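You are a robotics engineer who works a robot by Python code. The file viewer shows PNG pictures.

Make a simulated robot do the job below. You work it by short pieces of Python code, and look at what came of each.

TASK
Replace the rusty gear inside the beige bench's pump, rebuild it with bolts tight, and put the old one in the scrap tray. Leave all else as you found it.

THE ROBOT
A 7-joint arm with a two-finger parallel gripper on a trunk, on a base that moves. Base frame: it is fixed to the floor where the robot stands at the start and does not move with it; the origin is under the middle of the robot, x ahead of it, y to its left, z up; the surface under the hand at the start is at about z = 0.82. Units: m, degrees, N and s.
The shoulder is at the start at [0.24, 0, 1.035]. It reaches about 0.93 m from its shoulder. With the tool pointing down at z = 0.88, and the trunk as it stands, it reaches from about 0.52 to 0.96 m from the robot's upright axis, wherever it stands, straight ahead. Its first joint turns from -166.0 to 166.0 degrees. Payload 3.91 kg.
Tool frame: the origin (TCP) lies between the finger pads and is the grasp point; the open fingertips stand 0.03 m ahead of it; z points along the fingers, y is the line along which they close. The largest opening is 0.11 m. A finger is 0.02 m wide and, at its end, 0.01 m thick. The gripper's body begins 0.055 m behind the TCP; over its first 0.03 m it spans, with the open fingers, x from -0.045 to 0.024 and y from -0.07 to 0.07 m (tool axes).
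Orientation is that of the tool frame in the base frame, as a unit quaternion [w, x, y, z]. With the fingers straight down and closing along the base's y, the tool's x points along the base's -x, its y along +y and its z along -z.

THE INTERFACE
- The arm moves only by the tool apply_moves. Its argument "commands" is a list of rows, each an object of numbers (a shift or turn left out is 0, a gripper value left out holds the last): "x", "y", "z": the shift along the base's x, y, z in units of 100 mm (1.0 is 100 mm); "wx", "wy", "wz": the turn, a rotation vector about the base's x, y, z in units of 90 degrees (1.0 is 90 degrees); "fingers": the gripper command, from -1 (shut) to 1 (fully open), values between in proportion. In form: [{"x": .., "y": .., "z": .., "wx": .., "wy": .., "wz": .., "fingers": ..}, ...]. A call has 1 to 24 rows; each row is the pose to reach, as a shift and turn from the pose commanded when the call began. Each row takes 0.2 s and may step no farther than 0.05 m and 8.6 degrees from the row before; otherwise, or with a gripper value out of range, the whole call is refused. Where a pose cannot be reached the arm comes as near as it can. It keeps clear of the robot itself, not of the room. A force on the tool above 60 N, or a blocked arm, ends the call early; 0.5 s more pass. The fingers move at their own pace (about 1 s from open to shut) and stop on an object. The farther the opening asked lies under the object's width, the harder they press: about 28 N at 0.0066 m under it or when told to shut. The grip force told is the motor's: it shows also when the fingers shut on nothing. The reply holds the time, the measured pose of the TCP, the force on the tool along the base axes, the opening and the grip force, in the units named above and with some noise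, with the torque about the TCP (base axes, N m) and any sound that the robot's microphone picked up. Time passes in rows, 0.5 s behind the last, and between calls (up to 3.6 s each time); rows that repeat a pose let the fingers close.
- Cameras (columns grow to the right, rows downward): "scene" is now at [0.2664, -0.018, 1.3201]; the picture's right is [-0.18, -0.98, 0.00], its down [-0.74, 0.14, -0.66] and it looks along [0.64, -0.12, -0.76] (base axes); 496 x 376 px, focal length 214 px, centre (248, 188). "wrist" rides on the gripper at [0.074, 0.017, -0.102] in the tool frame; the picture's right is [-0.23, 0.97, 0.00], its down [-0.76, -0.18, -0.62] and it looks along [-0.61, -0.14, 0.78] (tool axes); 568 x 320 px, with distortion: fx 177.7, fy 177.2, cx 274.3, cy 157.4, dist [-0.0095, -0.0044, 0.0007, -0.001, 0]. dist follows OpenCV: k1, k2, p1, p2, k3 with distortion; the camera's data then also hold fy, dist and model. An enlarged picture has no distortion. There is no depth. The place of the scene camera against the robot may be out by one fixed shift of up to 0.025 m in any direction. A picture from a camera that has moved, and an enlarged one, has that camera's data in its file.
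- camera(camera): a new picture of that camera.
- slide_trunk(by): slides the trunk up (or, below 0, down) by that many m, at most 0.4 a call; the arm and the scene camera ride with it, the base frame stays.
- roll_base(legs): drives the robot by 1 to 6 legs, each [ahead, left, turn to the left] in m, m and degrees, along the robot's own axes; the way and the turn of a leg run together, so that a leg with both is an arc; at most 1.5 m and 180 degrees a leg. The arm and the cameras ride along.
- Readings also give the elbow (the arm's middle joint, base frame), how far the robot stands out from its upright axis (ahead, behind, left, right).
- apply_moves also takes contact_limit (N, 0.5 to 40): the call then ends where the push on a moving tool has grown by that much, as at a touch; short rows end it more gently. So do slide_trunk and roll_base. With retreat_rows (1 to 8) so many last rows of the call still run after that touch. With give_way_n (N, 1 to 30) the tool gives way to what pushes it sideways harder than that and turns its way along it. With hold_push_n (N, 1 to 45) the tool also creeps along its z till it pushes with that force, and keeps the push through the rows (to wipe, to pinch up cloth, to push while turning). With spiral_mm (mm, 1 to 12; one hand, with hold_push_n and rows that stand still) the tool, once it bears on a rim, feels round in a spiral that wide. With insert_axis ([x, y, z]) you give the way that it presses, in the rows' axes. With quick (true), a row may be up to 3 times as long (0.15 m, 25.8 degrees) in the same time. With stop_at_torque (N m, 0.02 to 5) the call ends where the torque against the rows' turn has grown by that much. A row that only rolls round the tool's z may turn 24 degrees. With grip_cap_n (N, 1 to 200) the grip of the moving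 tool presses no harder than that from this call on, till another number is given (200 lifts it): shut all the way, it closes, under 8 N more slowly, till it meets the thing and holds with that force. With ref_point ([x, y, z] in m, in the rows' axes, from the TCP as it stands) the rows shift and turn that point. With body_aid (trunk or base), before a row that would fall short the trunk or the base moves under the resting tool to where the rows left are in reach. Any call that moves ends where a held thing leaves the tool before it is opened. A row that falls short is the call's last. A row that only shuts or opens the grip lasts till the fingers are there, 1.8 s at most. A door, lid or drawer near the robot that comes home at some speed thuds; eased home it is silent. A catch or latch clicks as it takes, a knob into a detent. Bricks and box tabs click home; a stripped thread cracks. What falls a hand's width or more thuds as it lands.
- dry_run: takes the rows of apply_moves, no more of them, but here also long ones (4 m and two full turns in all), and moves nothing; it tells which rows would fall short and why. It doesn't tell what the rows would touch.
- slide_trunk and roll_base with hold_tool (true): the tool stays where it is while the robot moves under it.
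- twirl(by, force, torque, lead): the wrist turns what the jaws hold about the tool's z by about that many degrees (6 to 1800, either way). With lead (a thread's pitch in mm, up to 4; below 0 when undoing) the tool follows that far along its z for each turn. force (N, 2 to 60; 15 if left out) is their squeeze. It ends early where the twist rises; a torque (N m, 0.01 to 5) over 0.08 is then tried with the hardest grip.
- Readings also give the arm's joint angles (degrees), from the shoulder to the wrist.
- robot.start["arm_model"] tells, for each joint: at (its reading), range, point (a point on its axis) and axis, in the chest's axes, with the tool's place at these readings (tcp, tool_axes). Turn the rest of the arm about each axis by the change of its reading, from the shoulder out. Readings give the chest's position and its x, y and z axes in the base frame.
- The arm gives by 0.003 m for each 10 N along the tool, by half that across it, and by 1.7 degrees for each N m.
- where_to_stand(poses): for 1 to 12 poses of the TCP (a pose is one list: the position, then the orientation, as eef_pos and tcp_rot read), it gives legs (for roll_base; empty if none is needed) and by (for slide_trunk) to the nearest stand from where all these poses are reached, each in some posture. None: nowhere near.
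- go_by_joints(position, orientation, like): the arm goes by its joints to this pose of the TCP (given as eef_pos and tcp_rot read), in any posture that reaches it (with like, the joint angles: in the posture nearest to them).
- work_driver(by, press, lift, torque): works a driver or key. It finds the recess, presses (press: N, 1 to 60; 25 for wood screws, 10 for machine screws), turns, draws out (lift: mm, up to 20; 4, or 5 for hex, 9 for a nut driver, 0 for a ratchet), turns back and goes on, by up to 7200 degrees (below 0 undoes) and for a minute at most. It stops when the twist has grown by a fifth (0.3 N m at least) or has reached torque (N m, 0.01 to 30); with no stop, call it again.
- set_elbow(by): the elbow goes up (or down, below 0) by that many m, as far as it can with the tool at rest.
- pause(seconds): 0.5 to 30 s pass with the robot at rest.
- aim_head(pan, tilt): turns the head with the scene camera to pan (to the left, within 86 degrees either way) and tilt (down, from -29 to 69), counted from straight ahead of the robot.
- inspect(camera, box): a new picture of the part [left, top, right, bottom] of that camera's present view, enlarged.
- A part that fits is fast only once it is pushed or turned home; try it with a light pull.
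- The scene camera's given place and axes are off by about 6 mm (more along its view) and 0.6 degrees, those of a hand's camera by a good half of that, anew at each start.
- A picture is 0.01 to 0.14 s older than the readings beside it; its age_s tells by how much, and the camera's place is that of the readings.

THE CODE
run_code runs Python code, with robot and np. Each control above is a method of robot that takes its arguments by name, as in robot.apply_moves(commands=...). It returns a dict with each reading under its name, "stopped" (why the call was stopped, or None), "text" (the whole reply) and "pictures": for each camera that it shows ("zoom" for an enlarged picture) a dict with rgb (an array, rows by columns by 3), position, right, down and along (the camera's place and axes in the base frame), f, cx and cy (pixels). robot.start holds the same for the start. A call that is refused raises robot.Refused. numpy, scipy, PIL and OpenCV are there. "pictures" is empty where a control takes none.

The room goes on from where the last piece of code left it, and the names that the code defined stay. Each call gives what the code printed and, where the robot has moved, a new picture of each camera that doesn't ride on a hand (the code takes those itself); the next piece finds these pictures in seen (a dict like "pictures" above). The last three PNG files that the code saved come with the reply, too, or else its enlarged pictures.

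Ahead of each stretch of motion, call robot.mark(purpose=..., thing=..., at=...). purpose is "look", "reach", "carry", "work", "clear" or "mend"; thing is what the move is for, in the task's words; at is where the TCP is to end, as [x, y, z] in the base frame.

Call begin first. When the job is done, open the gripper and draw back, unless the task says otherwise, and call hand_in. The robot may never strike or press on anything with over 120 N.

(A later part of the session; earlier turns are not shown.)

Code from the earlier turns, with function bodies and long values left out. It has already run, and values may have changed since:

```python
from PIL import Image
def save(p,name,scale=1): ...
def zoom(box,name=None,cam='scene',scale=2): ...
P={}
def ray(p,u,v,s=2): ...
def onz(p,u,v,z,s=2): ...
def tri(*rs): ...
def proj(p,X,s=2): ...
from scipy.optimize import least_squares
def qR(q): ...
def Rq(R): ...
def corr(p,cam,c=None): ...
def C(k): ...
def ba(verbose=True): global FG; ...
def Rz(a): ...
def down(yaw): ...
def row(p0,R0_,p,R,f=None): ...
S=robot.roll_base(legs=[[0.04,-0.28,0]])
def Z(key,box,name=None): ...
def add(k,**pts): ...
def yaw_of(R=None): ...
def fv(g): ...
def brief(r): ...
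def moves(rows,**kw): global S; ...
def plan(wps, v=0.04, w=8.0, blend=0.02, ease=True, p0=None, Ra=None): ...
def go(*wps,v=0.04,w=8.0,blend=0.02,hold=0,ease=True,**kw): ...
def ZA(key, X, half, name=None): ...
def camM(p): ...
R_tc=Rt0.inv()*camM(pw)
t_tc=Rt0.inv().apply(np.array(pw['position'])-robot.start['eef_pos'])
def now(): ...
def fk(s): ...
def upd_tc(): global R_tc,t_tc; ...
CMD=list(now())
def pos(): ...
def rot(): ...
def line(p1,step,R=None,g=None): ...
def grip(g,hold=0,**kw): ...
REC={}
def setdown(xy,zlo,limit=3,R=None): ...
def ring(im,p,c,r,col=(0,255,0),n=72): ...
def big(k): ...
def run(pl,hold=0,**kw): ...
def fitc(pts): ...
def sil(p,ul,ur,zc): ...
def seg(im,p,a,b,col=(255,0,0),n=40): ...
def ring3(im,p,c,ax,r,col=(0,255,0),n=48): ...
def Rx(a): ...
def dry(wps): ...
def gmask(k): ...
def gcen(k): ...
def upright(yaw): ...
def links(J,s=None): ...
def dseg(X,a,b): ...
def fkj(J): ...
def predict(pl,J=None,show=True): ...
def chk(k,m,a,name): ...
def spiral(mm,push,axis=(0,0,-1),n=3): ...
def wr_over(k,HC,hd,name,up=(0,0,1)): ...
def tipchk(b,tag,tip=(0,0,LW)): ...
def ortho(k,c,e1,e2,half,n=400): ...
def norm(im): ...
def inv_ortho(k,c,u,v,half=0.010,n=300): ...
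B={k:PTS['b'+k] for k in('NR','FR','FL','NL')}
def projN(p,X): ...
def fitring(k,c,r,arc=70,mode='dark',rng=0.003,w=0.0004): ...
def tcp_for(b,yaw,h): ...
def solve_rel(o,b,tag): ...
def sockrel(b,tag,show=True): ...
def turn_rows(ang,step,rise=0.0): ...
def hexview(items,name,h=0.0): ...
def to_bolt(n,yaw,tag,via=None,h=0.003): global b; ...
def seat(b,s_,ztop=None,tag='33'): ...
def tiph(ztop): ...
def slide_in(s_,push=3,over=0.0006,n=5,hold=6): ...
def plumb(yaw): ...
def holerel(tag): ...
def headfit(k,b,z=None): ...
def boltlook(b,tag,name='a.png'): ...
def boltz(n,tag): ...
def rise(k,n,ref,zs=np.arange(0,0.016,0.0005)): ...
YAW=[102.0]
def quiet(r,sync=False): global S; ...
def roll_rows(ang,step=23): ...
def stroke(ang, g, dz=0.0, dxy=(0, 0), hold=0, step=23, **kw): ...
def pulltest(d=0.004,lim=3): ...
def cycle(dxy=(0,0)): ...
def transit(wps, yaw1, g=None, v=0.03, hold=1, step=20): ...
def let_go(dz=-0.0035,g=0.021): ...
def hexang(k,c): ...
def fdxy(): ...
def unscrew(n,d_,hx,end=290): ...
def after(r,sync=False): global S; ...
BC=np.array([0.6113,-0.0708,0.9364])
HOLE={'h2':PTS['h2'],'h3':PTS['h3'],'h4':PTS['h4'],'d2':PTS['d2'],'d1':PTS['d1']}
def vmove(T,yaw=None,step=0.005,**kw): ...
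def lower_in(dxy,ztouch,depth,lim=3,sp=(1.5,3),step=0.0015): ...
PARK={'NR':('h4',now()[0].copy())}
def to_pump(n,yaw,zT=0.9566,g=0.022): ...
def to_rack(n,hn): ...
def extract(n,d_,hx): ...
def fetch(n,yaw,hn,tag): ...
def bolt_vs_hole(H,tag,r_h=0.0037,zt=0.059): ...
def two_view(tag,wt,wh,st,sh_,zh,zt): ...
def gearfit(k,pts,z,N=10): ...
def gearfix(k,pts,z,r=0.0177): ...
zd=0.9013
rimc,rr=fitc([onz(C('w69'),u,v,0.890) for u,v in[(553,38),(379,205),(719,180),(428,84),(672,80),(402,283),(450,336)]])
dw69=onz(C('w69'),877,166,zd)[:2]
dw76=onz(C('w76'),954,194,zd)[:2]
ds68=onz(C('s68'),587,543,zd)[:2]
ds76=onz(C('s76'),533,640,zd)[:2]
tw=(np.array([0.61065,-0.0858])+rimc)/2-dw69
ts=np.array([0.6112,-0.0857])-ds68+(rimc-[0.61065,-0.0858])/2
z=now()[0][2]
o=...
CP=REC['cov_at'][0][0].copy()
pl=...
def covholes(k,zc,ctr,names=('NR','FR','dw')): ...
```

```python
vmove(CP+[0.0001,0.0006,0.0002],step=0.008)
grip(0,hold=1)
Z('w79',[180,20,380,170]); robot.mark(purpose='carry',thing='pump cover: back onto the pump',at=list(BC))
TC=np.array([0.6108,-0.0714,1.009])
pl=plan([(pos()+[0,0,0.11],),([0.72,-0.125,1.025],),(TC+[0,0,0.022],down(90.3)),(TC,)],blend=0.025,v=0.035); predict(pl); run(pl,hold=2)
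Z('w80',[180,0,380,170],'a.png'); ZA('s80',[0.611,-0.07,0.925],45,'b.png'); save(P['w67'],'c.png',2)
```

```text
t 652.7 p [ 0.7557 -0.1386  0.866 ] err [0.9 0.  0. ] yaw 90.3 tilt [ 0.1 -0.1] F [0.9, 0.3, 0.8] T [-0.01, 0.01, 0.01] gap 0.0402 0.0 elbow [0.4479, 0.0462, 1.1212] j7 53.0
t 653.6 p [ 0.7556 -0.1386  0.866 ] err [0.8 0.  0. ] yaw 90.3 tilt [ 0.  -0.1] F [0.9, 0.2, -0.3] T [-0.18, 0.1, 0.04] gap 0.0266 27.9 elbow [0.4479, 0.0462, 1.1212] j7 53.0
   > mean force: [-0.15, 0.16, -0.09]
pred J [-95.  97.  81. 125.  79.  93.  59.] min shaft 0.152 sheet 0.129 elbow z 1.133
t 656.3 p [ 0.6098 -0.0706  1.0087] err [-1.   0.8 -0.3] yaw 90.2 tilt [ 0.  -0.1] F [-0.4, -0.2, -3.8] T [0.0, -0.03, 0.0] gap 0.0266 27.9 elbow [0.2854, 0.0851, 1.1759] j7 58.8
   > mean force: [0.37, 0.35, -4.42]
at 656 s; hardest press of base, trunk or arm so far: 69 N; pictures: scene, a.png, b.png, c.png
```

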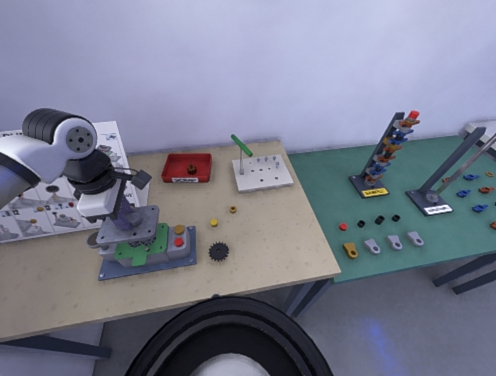

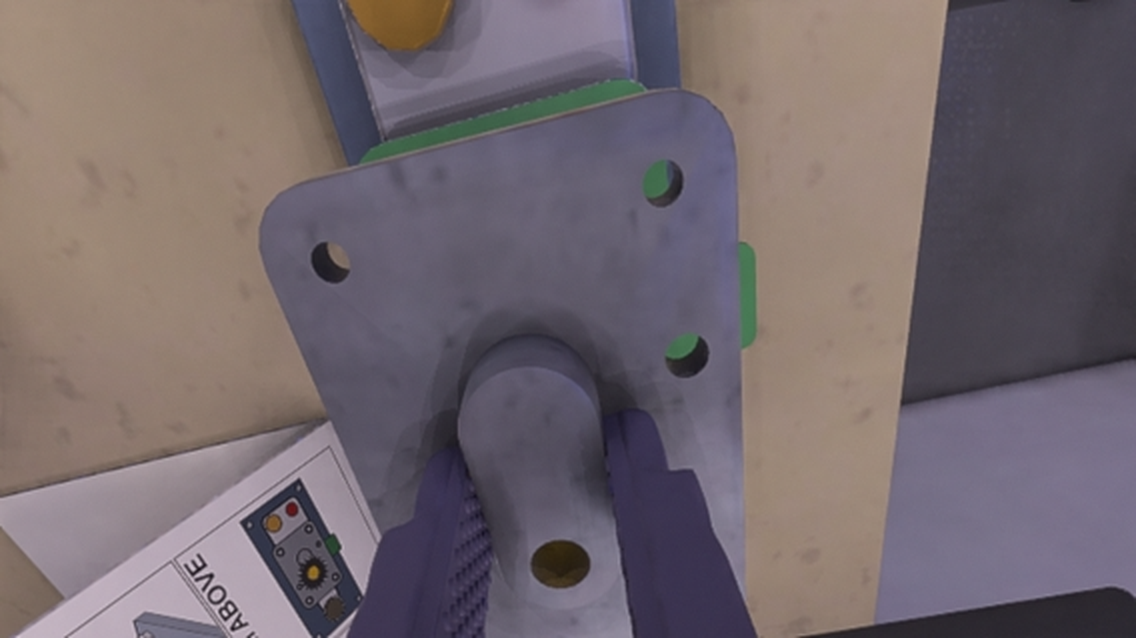

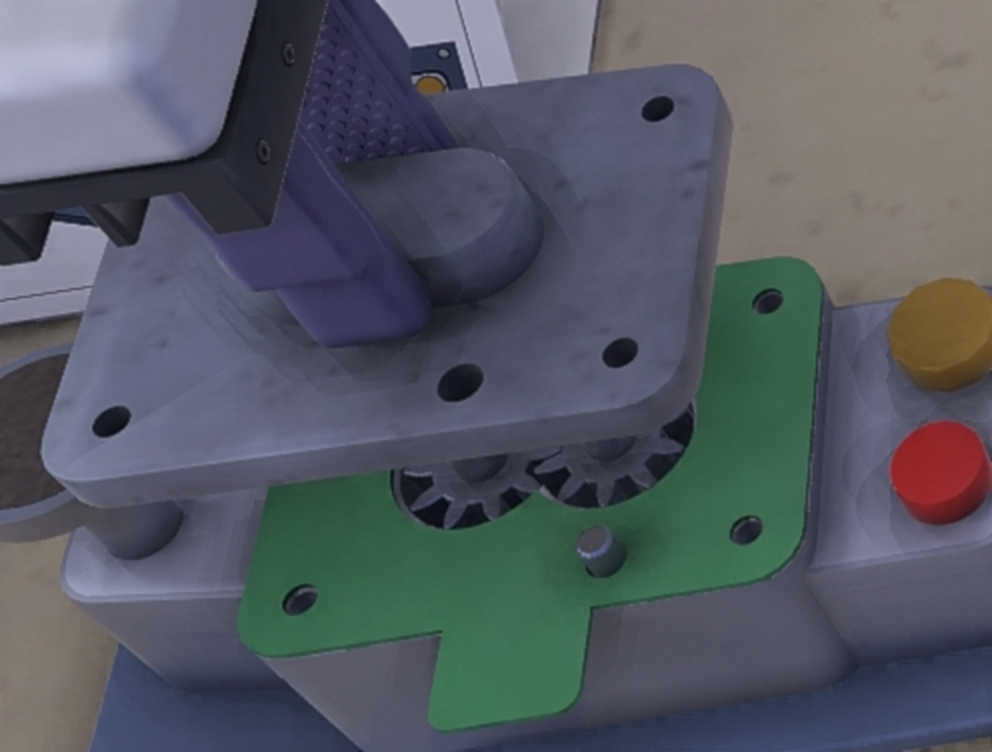

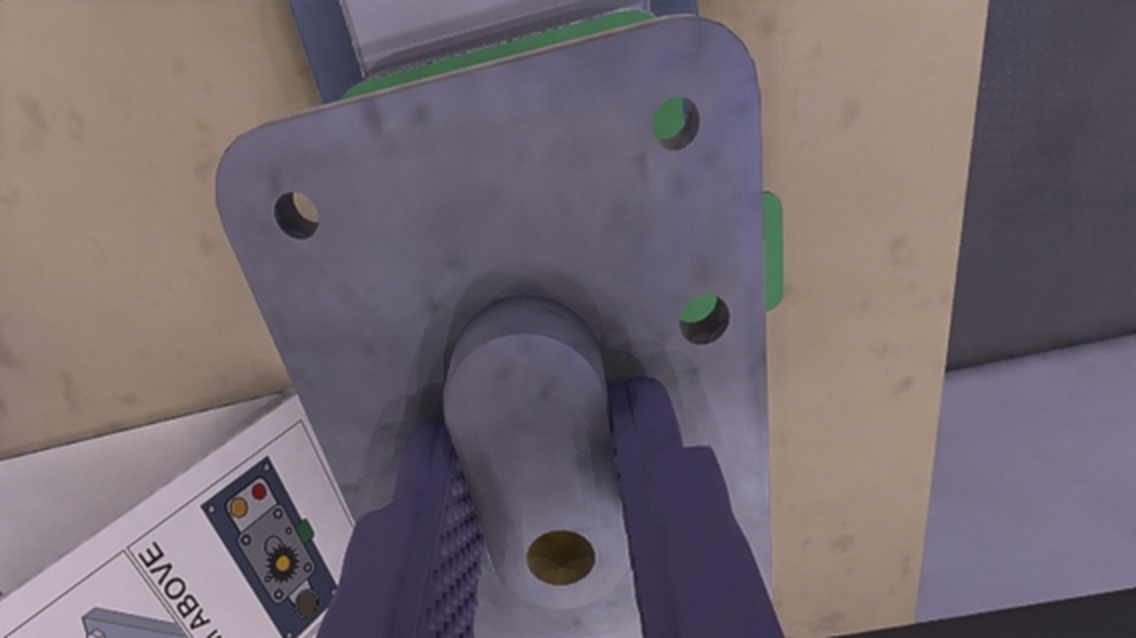

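```python
import inspect as _i
print(CMD[0], YAW, now()[0])
p,R=now()
ZA('s81',np.array([0.611,-0.075,0.935]),40,'a.png')
ZA('w81',np.array([0.611,-0.07,0.935]),90,'b.png')
```

```text
[ 0.6108 -0.0714  1.009 ] [90.3] [ 0.6098 -0.0706  1.0087]
at 656 s; hardest press of base, trunk or arm so far: 69 N; pictures: a.png, b.png
```

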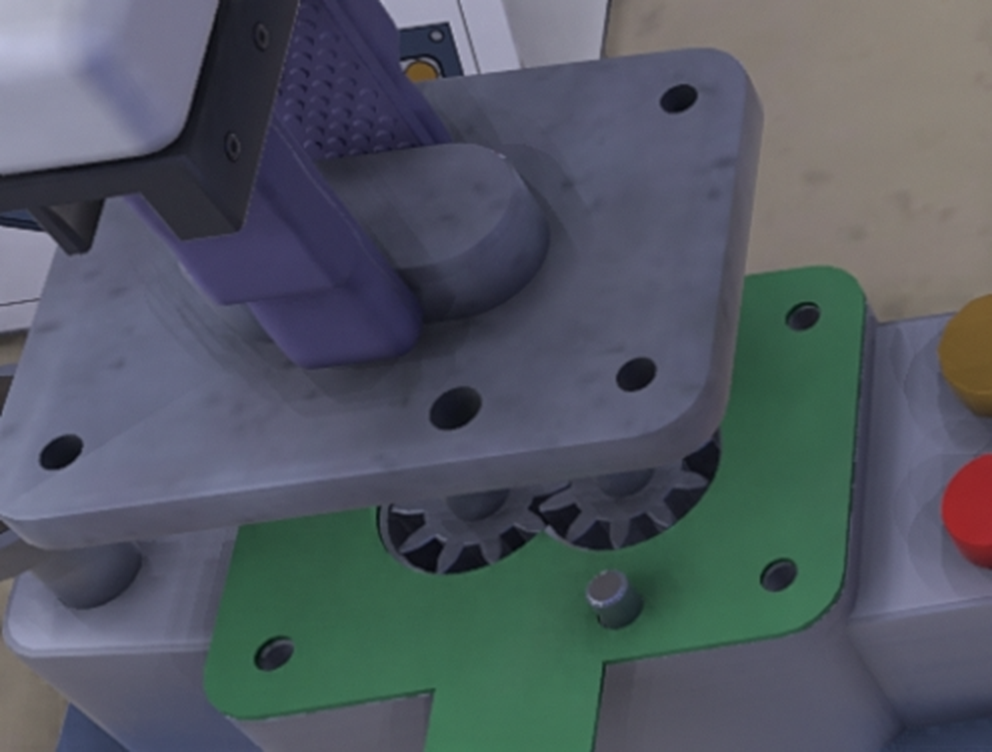

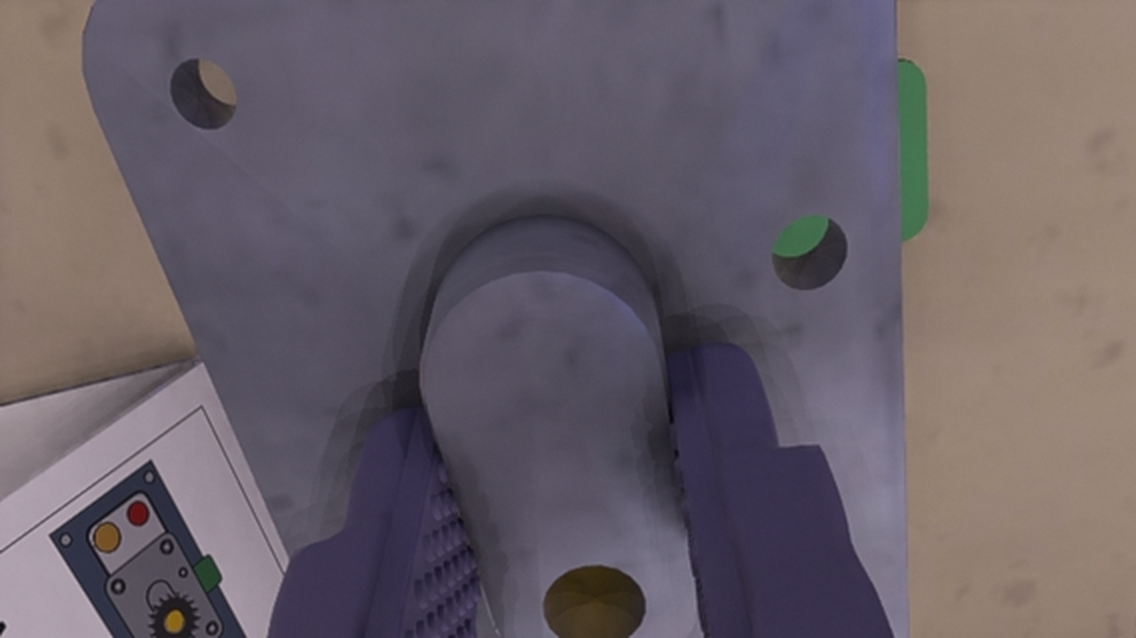

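```python
def holes(k,cov,gas,ztcp):
    zt=ztcp-0.033; o={}
    for n in cov:
        a=onz(C(k),cov[n][0]/2,cov[n][1]/2,zt); g=onz(C(k),gas[n][0]/2,gas[n][1]/2,0.8914)
        a2,s1=fitring(k,a,0.0036,180,mode='hole',rng=0.001,w=0.00025); g2,s2=fitring(k,g,0.0036,180,mode='hole',rng=0.001,w=0.00025)
        print(k,n,a2,g2,'rel',((a-g)[:2]*1e3).round(2),((a2-g2)[:2]*1e3).round(2),'%.2f %.2f'%(s1,s2)); o[n]=(a2,g2)
    print('len NL-NR cover %.2f gasket %.2f'%(np.linalg.norm(o['NL'][0]-o['NR'][0])*1e3,np.linalg.norm(o['NL'][1]-o['NR'][1])*1e3))
    return o
o81=holes('s81',dict(NL=(61,451),NR=(636,373),FR=(679,97)),dict(NL=(274,653),NR=(779,574),FR=(803,316)),1.0087)
o67=holes('s67',dict(NL=(90,375),NR=(609,303),FR=(645,57)),dict(NL=(280,568),NR=(734,498),FR=(755,266)),1.0119)
```

```text
s81 NL [ 0.6329 -0.0029  0.9757] [0.6665 0.0255 0.8914] rel [-33.47 -26.56] [-33.59 -28.39] 0.04 0.00
s81 NR [ 0.6331 -0.0548  0.9757] [ 0.6677 -0.0294  0.8914] rel [-34.53 -25.41] [-34.53 -25.41] -0.00 0.04
s81 FR [ 0.6668 -0.0527  0.9757] [ 0.7026 -0.026   0.8914] rel [-36.49 -26.62] [-35.77 -26.62] 0.01 0.01
len NL-NR cover 51.87 gasket 54.85
s67 NL [ 0.6305 -0.0024  0.9789] [0.6628 0.0268 0.8914] rel [-34.64 -29.37] [-32.33 -29.22] 0.04 0.01
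s67 NR [ 0.6304 -0.0528  0.9789] [ 0.6649 -0.0244  0.8914] rel [-35.31 -28.02] [-34.5  -28.35] 0.01 0.00
s67 FR [ 0.6633 -0.0508  0.9789] [ 0.701  -0.0198  0.8914] rel [-37.66 -29.1 ] [-37.75 -31.08] 0.03 0.00
len NL-NR cover 50.38 gasket 51.29
at 656 s; hardest press of base, trunk or arm so far: 69 N; pictures: none, as the robot has not moved
```

```python
def holes(k,cov,gas,ztcp):
    zt=ztcp-0.033; o={}
    for n in cov:
        a=onz(C(k),cov[n][0],cov[n][1],zt); g=onz(C(k),gas[n][0],gas[n][1],0.8914)
        a2,s1=fitring(k,a,0.0036,180,mode='hole',rng=0.001,w=0.00025); g2,s2=fitring(k,g,0.0036,180,mode='hole',rng=0.001,w=0.00025)
        print(k,n,a2,g2,'rel',((a-g)[:2]*1e3).round(2),((a2-g2)[:2]*1e3).round(2),'%.2f %.2f'%(s1,s2)); o[n]=(a2,g2)
    print('len NL-NR cover %.2f gasket %.2f'%(np.linalg.norm(o['NL'][0]-o['NR'][0])*1e3,np.linalg.norm(o['NL'][1]-o['NR'][1])*1e3))
    return o
o81=holes('s81',dict(NL=(61,451),NR=(636,373),FR=(679,97)),dict(NL=(274,653),NR=(779,574),FR=(803,316)),1.0087)
o67=holes('s67',dict(NL=(90,375),NR=(609,303),FR=(645,57)),dict(NL=(280,568),NR=(734,498),FR=(755,266)),1.0119)
```

```text
s81 NL [ 0.5807 -0.0201  0.9757] [ 0.5802 -0.0194  0.8914] rel [-0.03  0.54] [ 0.51 -0.66] 0.25 0.00
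s81 NR [ 0.5789 -0.1179  0.9757] [ 0.5797 -0.1198  0.8914] rel [-1.29  0.82] [-0.75  1.87] 0.25 0.00
s81 FR [ 0.6409 -0.1191  0.9757] [ 0.6416 -0.1201  0.8914] rel [-1.1 -0.1] [-0.62  1.01] 0.25 0.00
len NL-NR cover 97.83 gasket 100.35
s67 NL [ 0.5812 -0.0218  0.9789] [ 0.5802 -0.0216  0.8914] rel [ 0.23 -1.33] [ 0.98 -0.25] 0.25 0.00
s67 NR [ 0.58   -0.1197  0.9789] [ 0.5795 -0.1199  0.8914] rel [-0.33 -0.9 ] [0.54 0.18] 0.25 0.00
s67 FR [ 0.6419 -0.1206  0.9789] [ 0.6416 -0.12    0.8914] rel [-0.58 -1.46] [ 0.32 -0.56] 0.25 0.00
len NL-NR cover 97.91 gasket 98.34
at 656 s; hardest press of base, trunk or arm so far: 69 N; pictures: none, as the robot has not moved
```

```python
def toolpose(k):
    p=P[k]; R=camM(p)*R_tc.inv(); return np.array(p['position'])-R.apply(t_tc),R
for k in ['w65','w66','w67','w80','w81']:
    p,R=toolpose(k); out=[]
    for nm,m,r,dz in (('FR',(0.0312,-0.048),0.0036,0.033),('dw',(-0.033,-0.0172),0.0044,0.033),('sh',(0,0.0155),0.0063,0.0135)):
        try:
            c,s=fitring(k,p+[m[0],m[1],-dz],r,180,mode='hole',rng=0.003,w=0.00025); out.append((nm,(R.inv().apply(c-p)*1e3).round(1).tolist(),round(s,2)))
        except Exception as e: out.append((nm,str(e)))
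    print(k,p,'%.1f'%yaw_of(R),np.degrees(R.apply([0,0,1])[:2]).round(1),out)
Image.fromarray(big('w67')).save('a.png'); Image.fromarray(big('w66')).save('b.png')
```

```text
w65 [ 0.61   -0.0722  0.9372] 90.4 [-0.2  0. ] [('FR', [48.5, -30.9, 32.9], np.float64(0.25)), ('dw', [16.4, 32.4, 33.1], np.float64(0.22)), ('sh', [-14.9, -0.9, 13.5], np.float64(0.14))]
w66 [ 0.611  -0.0713  0.9628] 90.3 [-0.1  0.1] [('FR', [48.4, -30.7, 32.9], np.float64(0.17)), ('dw', [16.1, 32.6, 33.0], np.float64(0.15)), ('sh', [-14.9, -0.8, 13.5], np.float64(0.12))]
w67 [ 0.6111 -0.0714  1.0118] 90.4 [-0.1  0. ] [('FR', [48.4, -30.9, 33.0], np.float64(0.17)), ('dw', [15.9, 32.6, 33.0], np.float64(0.15)), ('sh', [-15.1, -0.9, 13.5], np.float64(0.25))]
w80 [ 0.6098 -0.0706  1.0087] 90.2 [ 0.  -0.1] [('FR', [49.1, -30.4, 33.1], np.float64(0.17)), ('dw', [16.6, 32.7, 33.0], np.float64(0.14)), ('sh', [-14.3, -0.7, 13.5], np.float64(0.25))]
w81 [ 0.6098 -0.0706  1.0087] 90.2 [ 0.  -0.1] [('FR', [49.2, -30.3, 33.1], np.float64(0.17)), ('dw', [16.7, 32.5, 33.0], np.float64(0.16)), ('sh', [-14.0, -0.9, 13.5], np.float64(0.19))]
at 656 s; hardest press of base, trunk or arm so far: 69 N; pictures: a.png, b.png
```

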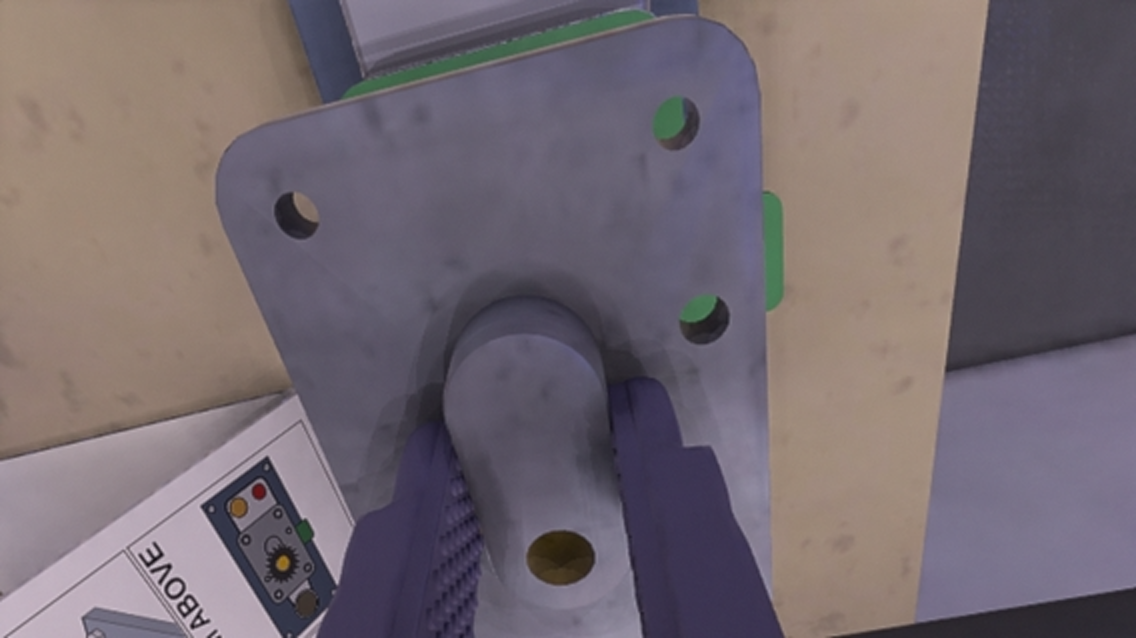

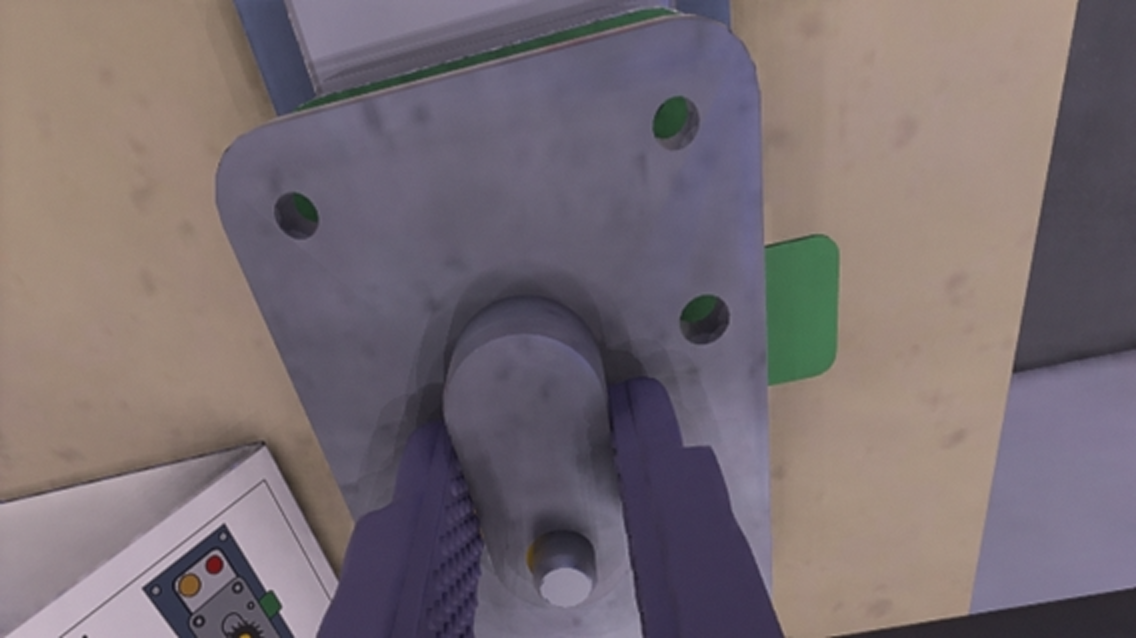

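```python
robot.mark(purpose='carry',thing='pump cover: onto the shaft and dowels',at=[0.6108,-0.0709,0.9368])
R1=down(90.9); p0=pos()+[0.0009,-0.0001,-0.002]
pl=[(p0,R1,None)]+[(p0+[0,0,-0.0015*i],R1,None) for i in range(1,9)]+[(p0+[0,0,-0.012-0.004*i],R1,None) for i in range(1,10)]
predict(pl)
r=run(pl,contact_limit=5); YAW[0]=90.9
ZA('s82',np.array([0.611,-0.075,0.915]),40,'a.png'); ZA('w82',np.array([0.611,-0.07,0.915]),120,'b.png')
```

```text
pred J [-95.  93.  87. 126.  86.  90.  57.] min shaft 0.207 sheet 0.243 elbow z 1.159
t 660.3 p [ 0.6129 -0.0693  0.9578] err [ 1.2  2.2 -1.2] yaw 90.9 tilt [-0.1 -0. ] F [-1.0, 0.6, -3.4] T [-0.05, 0.01, 0.0] gap 0.0266 28.1 elbow [0.2861, 0.0884, 1.1543] j7 57.8
at 660 s; hardest press of base, trunk or arm so far: 69 N; pictures: scene, a.png, b.png
```

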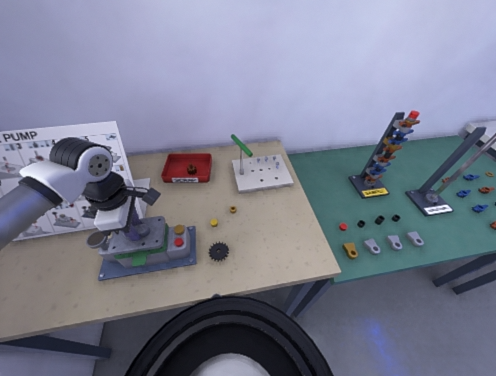

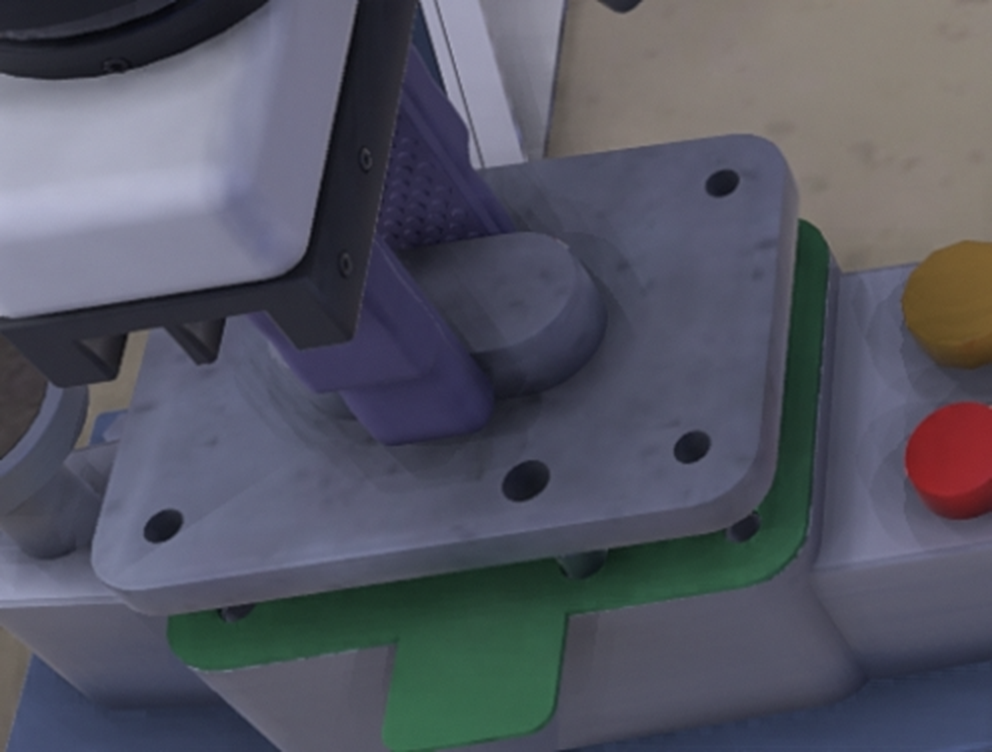

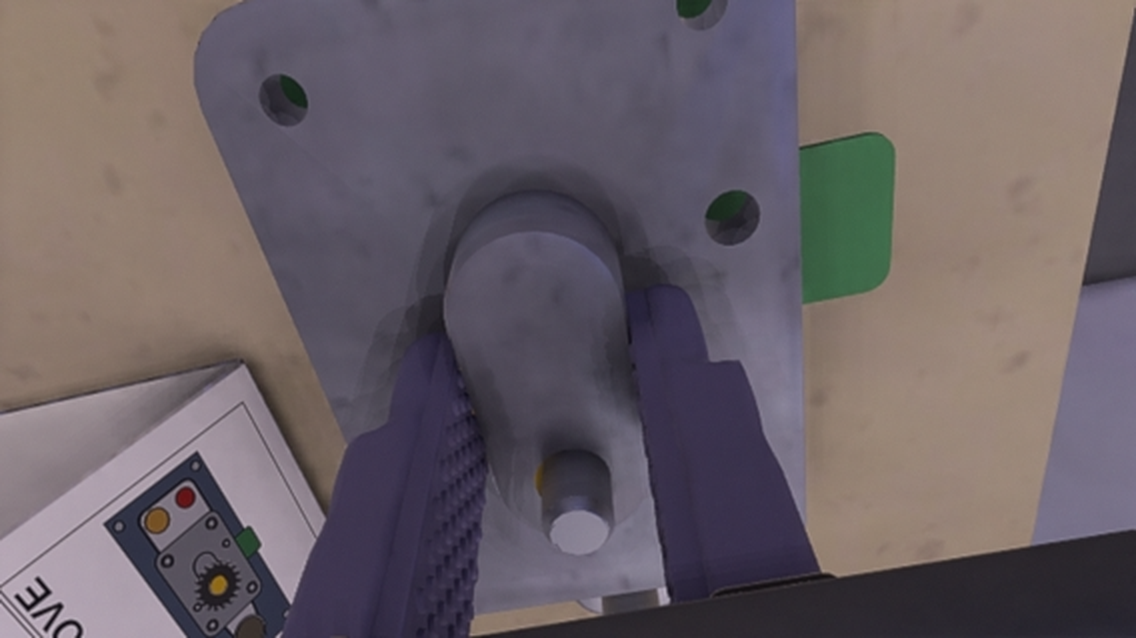

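```python
p,R=now()
for k in ['s82','w82']:
    for n,m,r_ in (('NL',B['NL'][:2],0.0036),('NR',B['NR'][:2],0.0036),('FR',B['FR'][:2],0.0036),('dw',(0.5784,-0.0884),0.0044)):
        if k=='w82' and n in('NL','NR'): continue
        c,s=fitring(k,np.r_[m,p[2]-0.033],r_,180,mode='hole',rng=0.003,w=0.00025); print(k,n,c,((c[:2]-m)*1e3).round(1),round(s,2))
for k,zt in [('s66',0.9628-0.033),('w66',0.9628-0.033),('w65',0.9372-0.033)]:
    for n,m,r_ in (('NL',B['NL'][:2],0.0036),('NR',B['NR'][:2],0.0036),('FR',B['FR'][:2],0.0036),('dw',(0.5784,-0.0884),0.0044)):
        if k[0]=='w' and n in('NL',): continue
        c,s=fitring(k,np.r_[m,zt],r_,180,mode='hole',rng=0.003,w=0.00025); print(k,n,c,((c[:2]-m)*1e3).round(1),round(s,2))
print(onz(C('s82'),236,606,0.8914),onz(C('s82'),743,523,0.8914), S['eef_pos'])
```

```text
s82 NL [ 0.5818 -0.021   0.9248] [ 1.3 -0. ] 0.25
s82 NR [ 0.581  -0.1188  0.9248] [0.4 0.5] 0.25
s82 FR [ 0.6429 -0.1194  0.9248] [ 0.6 -0. ] 0.25
s82 dw [ 0.5792 -0.0877  0.9248] [0.8 0.7] 0.25
w82 FR [ 0.6437 -0.118   0.9248] [1.4 1.4] 0.16
w82 dw [ 0.5805 -0.0864  0.9248] [2. 2.] 0.16
s66 NL [ 0.581  -0.0208  0.9298] [0.4 0.2] 0.25
s66 NR [ 0.5798 -0.1186  0.9298] [-0.8  0.7] 0.25
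s66 FR [ 0.6417 -0.1194  0.9298] [-0.6 -0.1] 0.25
s66 dw [ 0.5781 -0.0877  0.9298] [-0.3  0.7] 0.25
w66 NR [ 0.5802 -0.1187  0.9298] [-0.4  0.6] 0.1
w66 FR [ 0.642  -0.1195  0.9298] [-0.3 -0.1] 0.17
w66 dw [ 0.5783 -0.0876  0.9298] [-0.1  0.8] 0.16
w65 NR [ 0.5791 -0.1198  0.9042] [-1.5 -0.4] 0.23
w65 FR [ 0.6411 -0.1205  0.9042] [-1.2 -1.2] 0.25
w65 dw [ 0.5777 -0.0888  0.9042] [-0.7 -0.4] 0.22
[ 0.581  -0.0203  0.8914] [ 0.5813 -0.1188  0.8914] [0.6113, -0.0709, 0.9588]
at 660 s; hardest press of base, trunk or arm so far: 69 N; pictures: none, as the robot has not moved
```

```python
R1=down(91.0); p0=pos()+[-0.0006,-0.0001,-0.002]
pl=[(p0,R1,None)]+[(p0+[0,0,-0.0015*i],R1,None) for i in range(1,17)]
r=run(pl,contact_limit=9); YAW[0]=91.0
ZA('s83',np.array([0.611,-0.075,0.905]),40,'a.png'); ZA('w83',np.array([0.611,-0.07,0.905]),120,'b.png')
```

```text
t 663.0 p [ 0.6103 -0.0718  0.9477] err [-0.8 -0.2 -0. ] yaw 90.7 tilt [0.2 0.1] F [-1.4, -0.7, -3.4] T [-0.03, 0.07, -0.01] gap 0.0266 27.9 elbow [0.2849, 0.0882, 1.1447] j7 57.6
   > stopped in row 11: the force on the tool changed by as much as was asked; the commanded pose now lies on the r
at 663 s; hardest press of base, trunk or arm so far: 69 N; pictures: scene, a.png, b.png
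```

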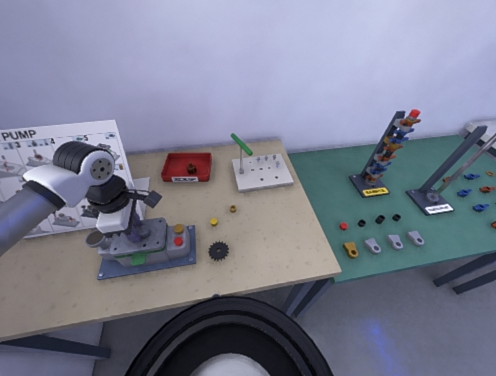

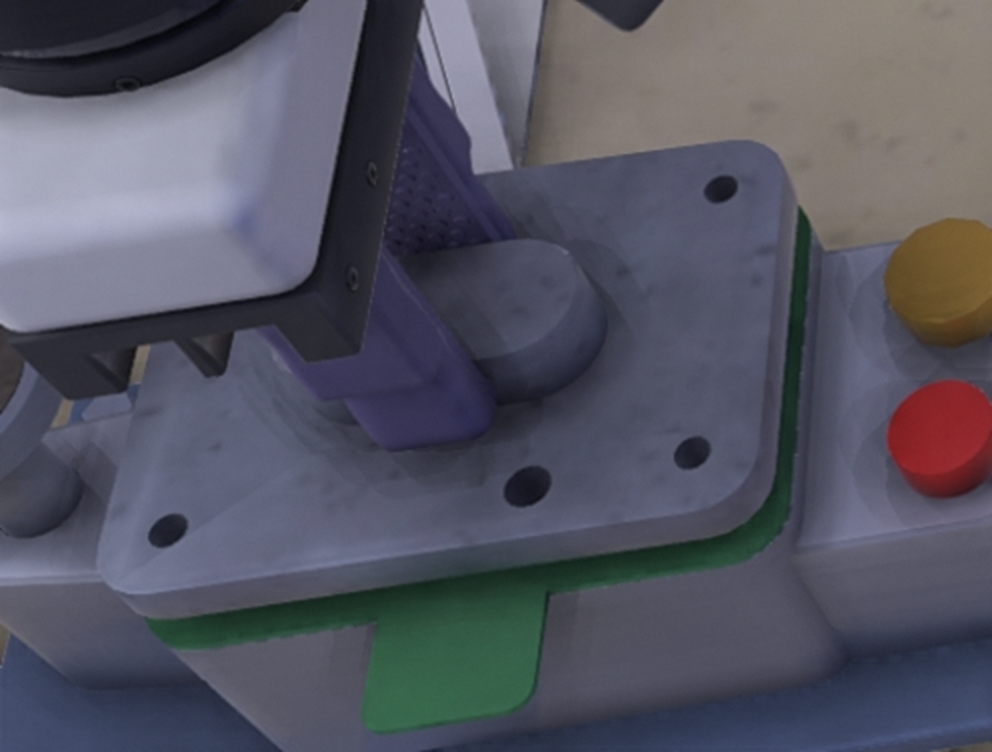

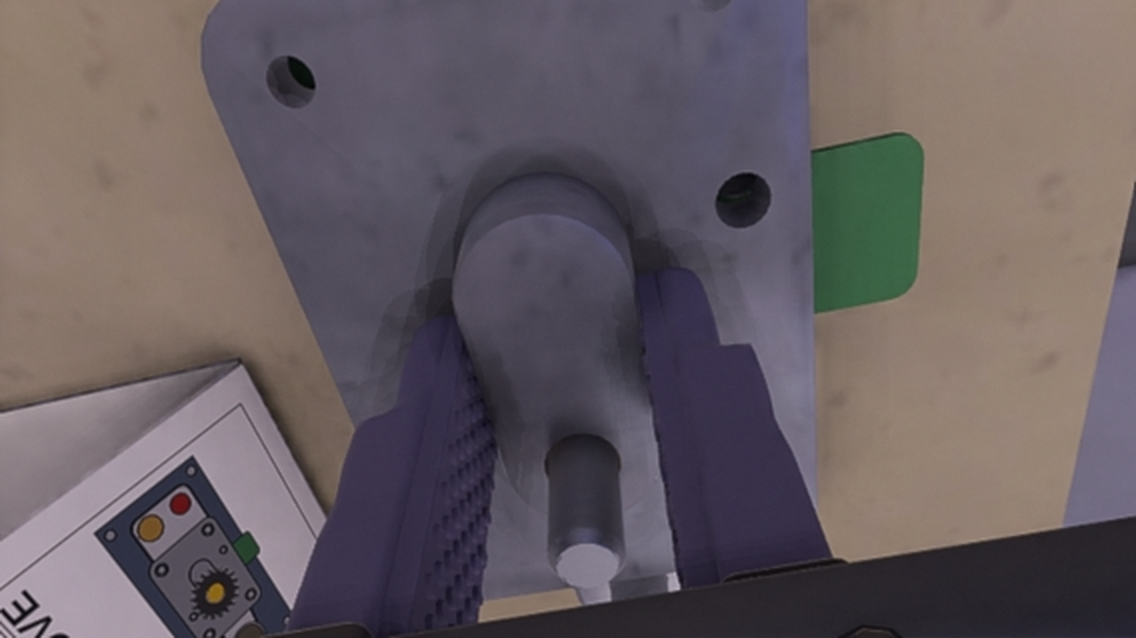

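```python
p,R=now(); print(S['text'][-600:])
for k in ['s83','w83']:
    for n,m,r_ in (('NL',B['NL'][:2],0.0036),('NR',B['NR'][:2],0.0036),('FR',B['FR'][:2],0.0036),('dw',(0.5784,-0.0884),0.0044)):
        if k=='w83' and n in('NL','NR'): continue
        c,s=fitring(k,np.r_[m,p[2]-0.033],r_,180,mode='hole',rng=0.003,w=0.00025); print(k,n,c,((c[:2]-m)*1e3).round(1),round(s,2))
for z in (0.899,0.900,0.901,0.902): print(z,onz(C('s81'),607,585,z))
print(onz(C('s81'),618,607,0.8914))
print([k for k in P if k[0]=='s'][-40:])
```

```text
0.7, 57.6]
elbow: [0.2849, 0.0882, 1.1447]
joints allow a turn about the tool's z of: [110.0, -230.0]
trunk travel left (down, up): [-0.638, 0.044]
robot x, y, heading: [0.0397, -0.2731, 0.0]
stands out: [0.627, 0.34, 0.428, 0.34]
chest position: [0.18, -0.2742, 1.1226]
chest axes: [[1.0, 0.0013, -0.0002], [-0.0013, 1.0, -0.0001], [0.0002, 0.0001, 1.0]]
head pan, tilt: [-10.6, 49.0]
hardest press of base, trunk or arm so far: 69 N
stops so far: 1
stopped in row 11: the force on the tool changed by as much as was asked; the commanded pose now lies on the row's line, as far along as the tool got
s83 NL [ 0.581  -0.0216  0.9147] [ 0.5 -0.6] 0.25
s83 NR [ 0.58   -0.1194  0.9147] [-0.7 -0.1] 0.25
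s83 FR [ 0.642  -0.1199  0.9147] [-0.3 -0.6] 0.25
s83 dw [ 0.5782 -0.0885  0.9147] [-0.2 -0.1] 0.25
w83 FR [ 0.641  -0.1206  0.9147] [-1.3 -1.3] 0.16
w83 dw [ 0.5784 -0.0891  0.9147] [-0.  -0.7] 0.24
0.899 [ 0.5804 -0.0872  0.899 ]
0.9 [ 0.5799 -0.0876  0.9   ]
0.901 [ 0.5793 -0.088   0.901 ]
0.902 [ 0.5788 -0.0884  0.902 ]
[ 0.5793 -0.087   0.8914]
['s40', 's41', 's42', 's43', 's45', 's47', 's48', 's49', 's51', 's53', 's54', 's55', 's56', 's57', 's58', 's59', 's60', 's61', 's62', 's63', 's64', 's66', 's_now', 's67', 's68', 's69', 's69g', 's70', 's71', 's72', 's73', 's73t', 's74', 's76', 's77', 's78', 's80', 's81', 's82', 's83']
at 663 s; hardest press of base, trunk or arm so far: 69 N; pictures: none, as the robot has not moved
```

```python
R1=down(91.3); p0=pos()+[0.0002,0.0008,0.0]
pl=[(p0,R1,None)]+[(p0+[0,0,-0.001*i],R1,None) for i in range(1,17)]
r=run(pl,contact_limit=12); YAW[0]=91.3
ZA('s84',np.array([0.611,-0.075,0.905]),40,'a.png'); ZA('w84',np.array([0.611,-0.07,0.905]),120,'b.png')
```

```text
t 666.8 p [ 0.6097 -0.0701  0.9378] err [-1.6  0.7 -0. ] yaw 91.2 tilt [ 0.  -0.1] F [0.3, -0.1, -1.8] T [-0.07, 0.13, -0.02] gap 0.0266 27.7 elbow [0.2859, 0.0851, 1.1398] j7 57.3
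   > stopped in row 17: the force on the tool changed by as much as was asked; the commanded pose now lies on the r
at 667 s; hardest press of base, trunk or arm so far: 69 N; pictures: scene, a.png, b.png
```

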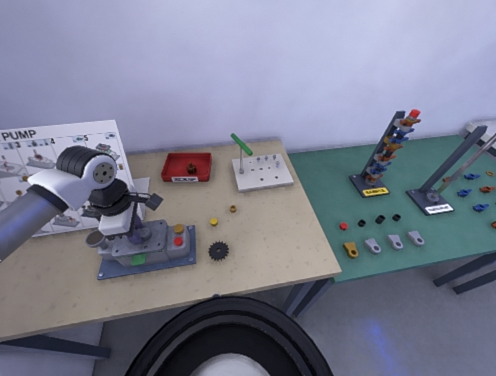

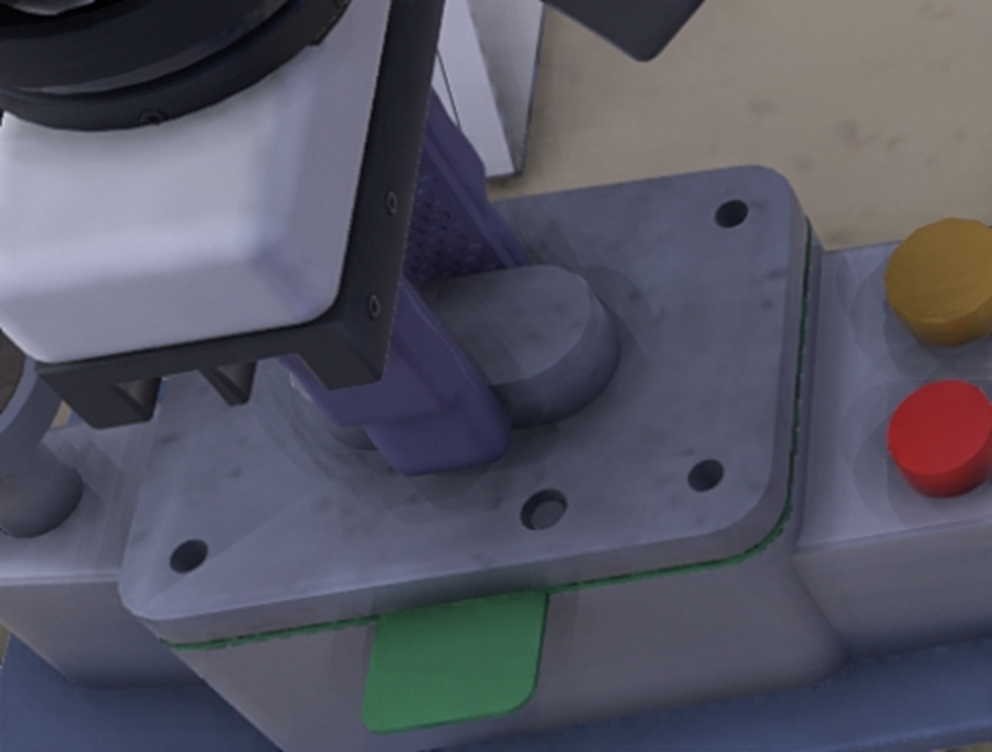

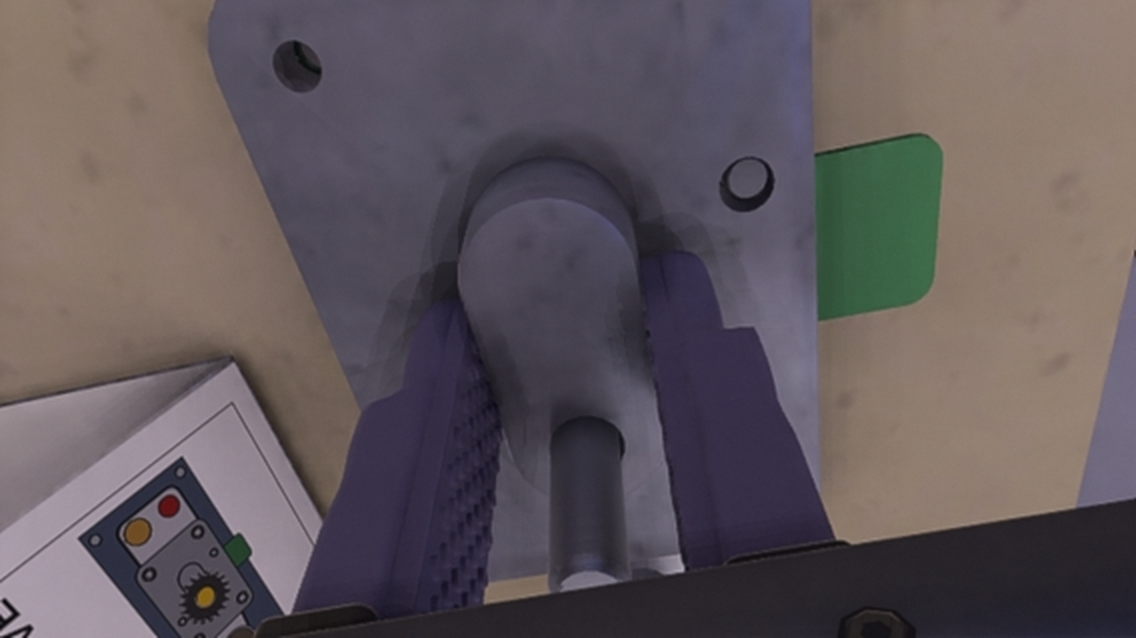

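```python
ZA('s85',np.array([0.885,-0.46,0.85]),36,'a.png')
print(PARK); print(HOLE)
im=big('s85')
for n,(h,T) in PARK.items():
    T=np.array(T[0] if isinstance(T,(list,tuple)) and len(T)==2 else T); ring(im,C('s85'),np.array([T[0],T[1],T[2]-0.0245]),0.005,n=16)
Image.fromarray(im).save('a.png')
```

```text
{'NR': ('h4', array([ 0.9106, -0.5099,  0.8836])), 'FR': ('h3', array([ 0.9114, -0.4779,  0.8845])), 'FL': ('h2', array([ 0.9108, -0.4463,  0.8832])), 'NL': ('d2', array([ 0.8647, -0.5094,  0.8913]))}
{'h2': array([ 0.9099, -0.448 ,  0.839 ]), 'h3': array([ 0.9097, -0.4799,  0.839 ]), 'h4': array([ 0.9099, -0.512 ,  0.839 ]), 'd2': array([ 0.8647, -0.5118,  0.839 ]), 'd1': array([ 0.8651, -0.4798,  0.839 ])}
at 667 s; hardest press of base, trunk or arm so far: 69 N; pictures: a.png
```

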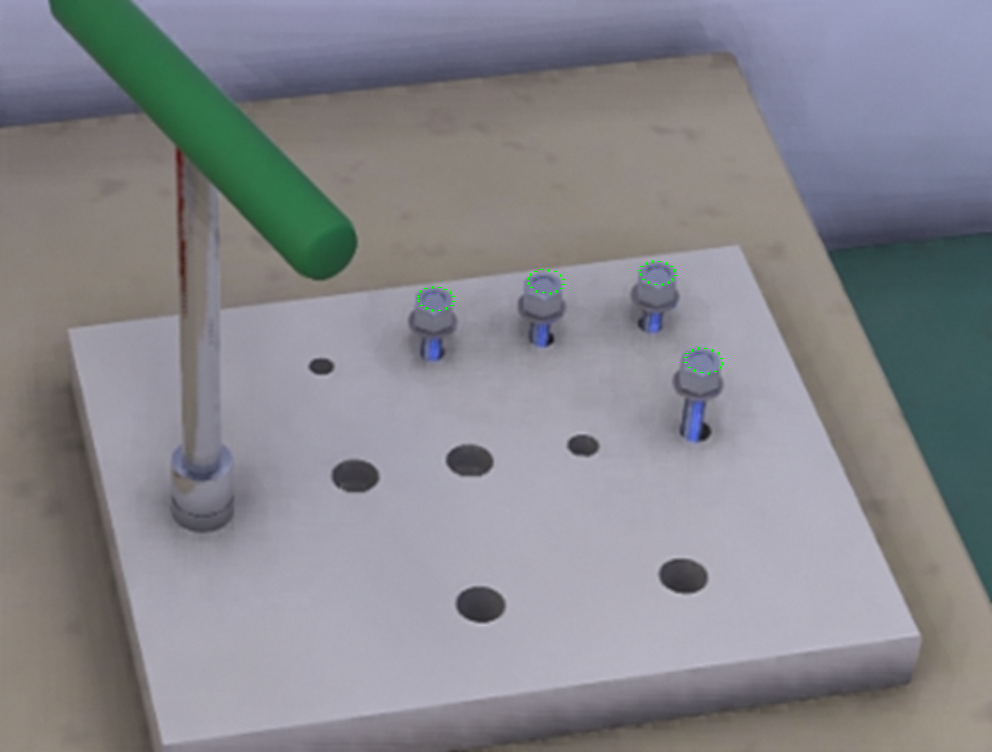

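```python
robot.mark(purpose='clear',thing='pump cover',at=[0.611,-0.072,0.975])
grip(0.04)
T=PARK['NL'][1]+[0,0,0.016]
robot.mark(purpose='reach',thing='near-left cover bolt in the rack',at=list(PARK['NL'][1]))
p0=pos()
wps=[(p0+[0,0,0.045],),([0.66,-0.25,1.0],down(98),0.04),([0.80,-0.49,0.98],down(110),0.022),(T+[0,0,0.04],),(T,)]
pl=plan(wps,blend=0.03,v=0.045); predict(pl); run(pl,hold=1); YAW[0]=110
b=PARK['NL'][1]-[0,0,0.0245]
d=boltlook(b,'86'); c,_=headfit('w86',b); print('hex',hexang('w86',c))
Z('s86',[0,110,140,250],'b.png')
```

```text
t 667.6 p [ 0.6126 -0.0693  0.9388] err [1.3 1.5 1. ] yaw 91.2 tilt [ 0.1 -0.1] F [-0.3, 0.2, -0.2] T [-0.01, 0.01, 0.0] gap 0.0397 0.0 elbow [0.285, 0.0875, 1.1403] j7 57.5
   > mean force: [-0.71, -0.12, -0.45]
pred J [-13.  92.  97.  70.  85.  84.  13.] min shaft 0.209 sheet 0.243 elbow z 1.146
t 671.5 p [ 0.8672 -0.5089  0.9066] err [ 2.5  0.5 -0.7] yaw 109.9 tilt [0.  0.2] F [0.3, 0.6, 0.5] T [-0.01, 0.01, 0.0] gap 0.0215 0.1 elbow [0.6383, -0.2305, 1.1455] j7 13.7
head [ 0.8667 -0.508   0.8668] 0.12 hand axis - head (mm) [ 0.5 -0.8]
hex 47.0
at 672 s; hardest press of base, trunk or arm so far: 69 N; pictures: scene, a.png, b.png
```

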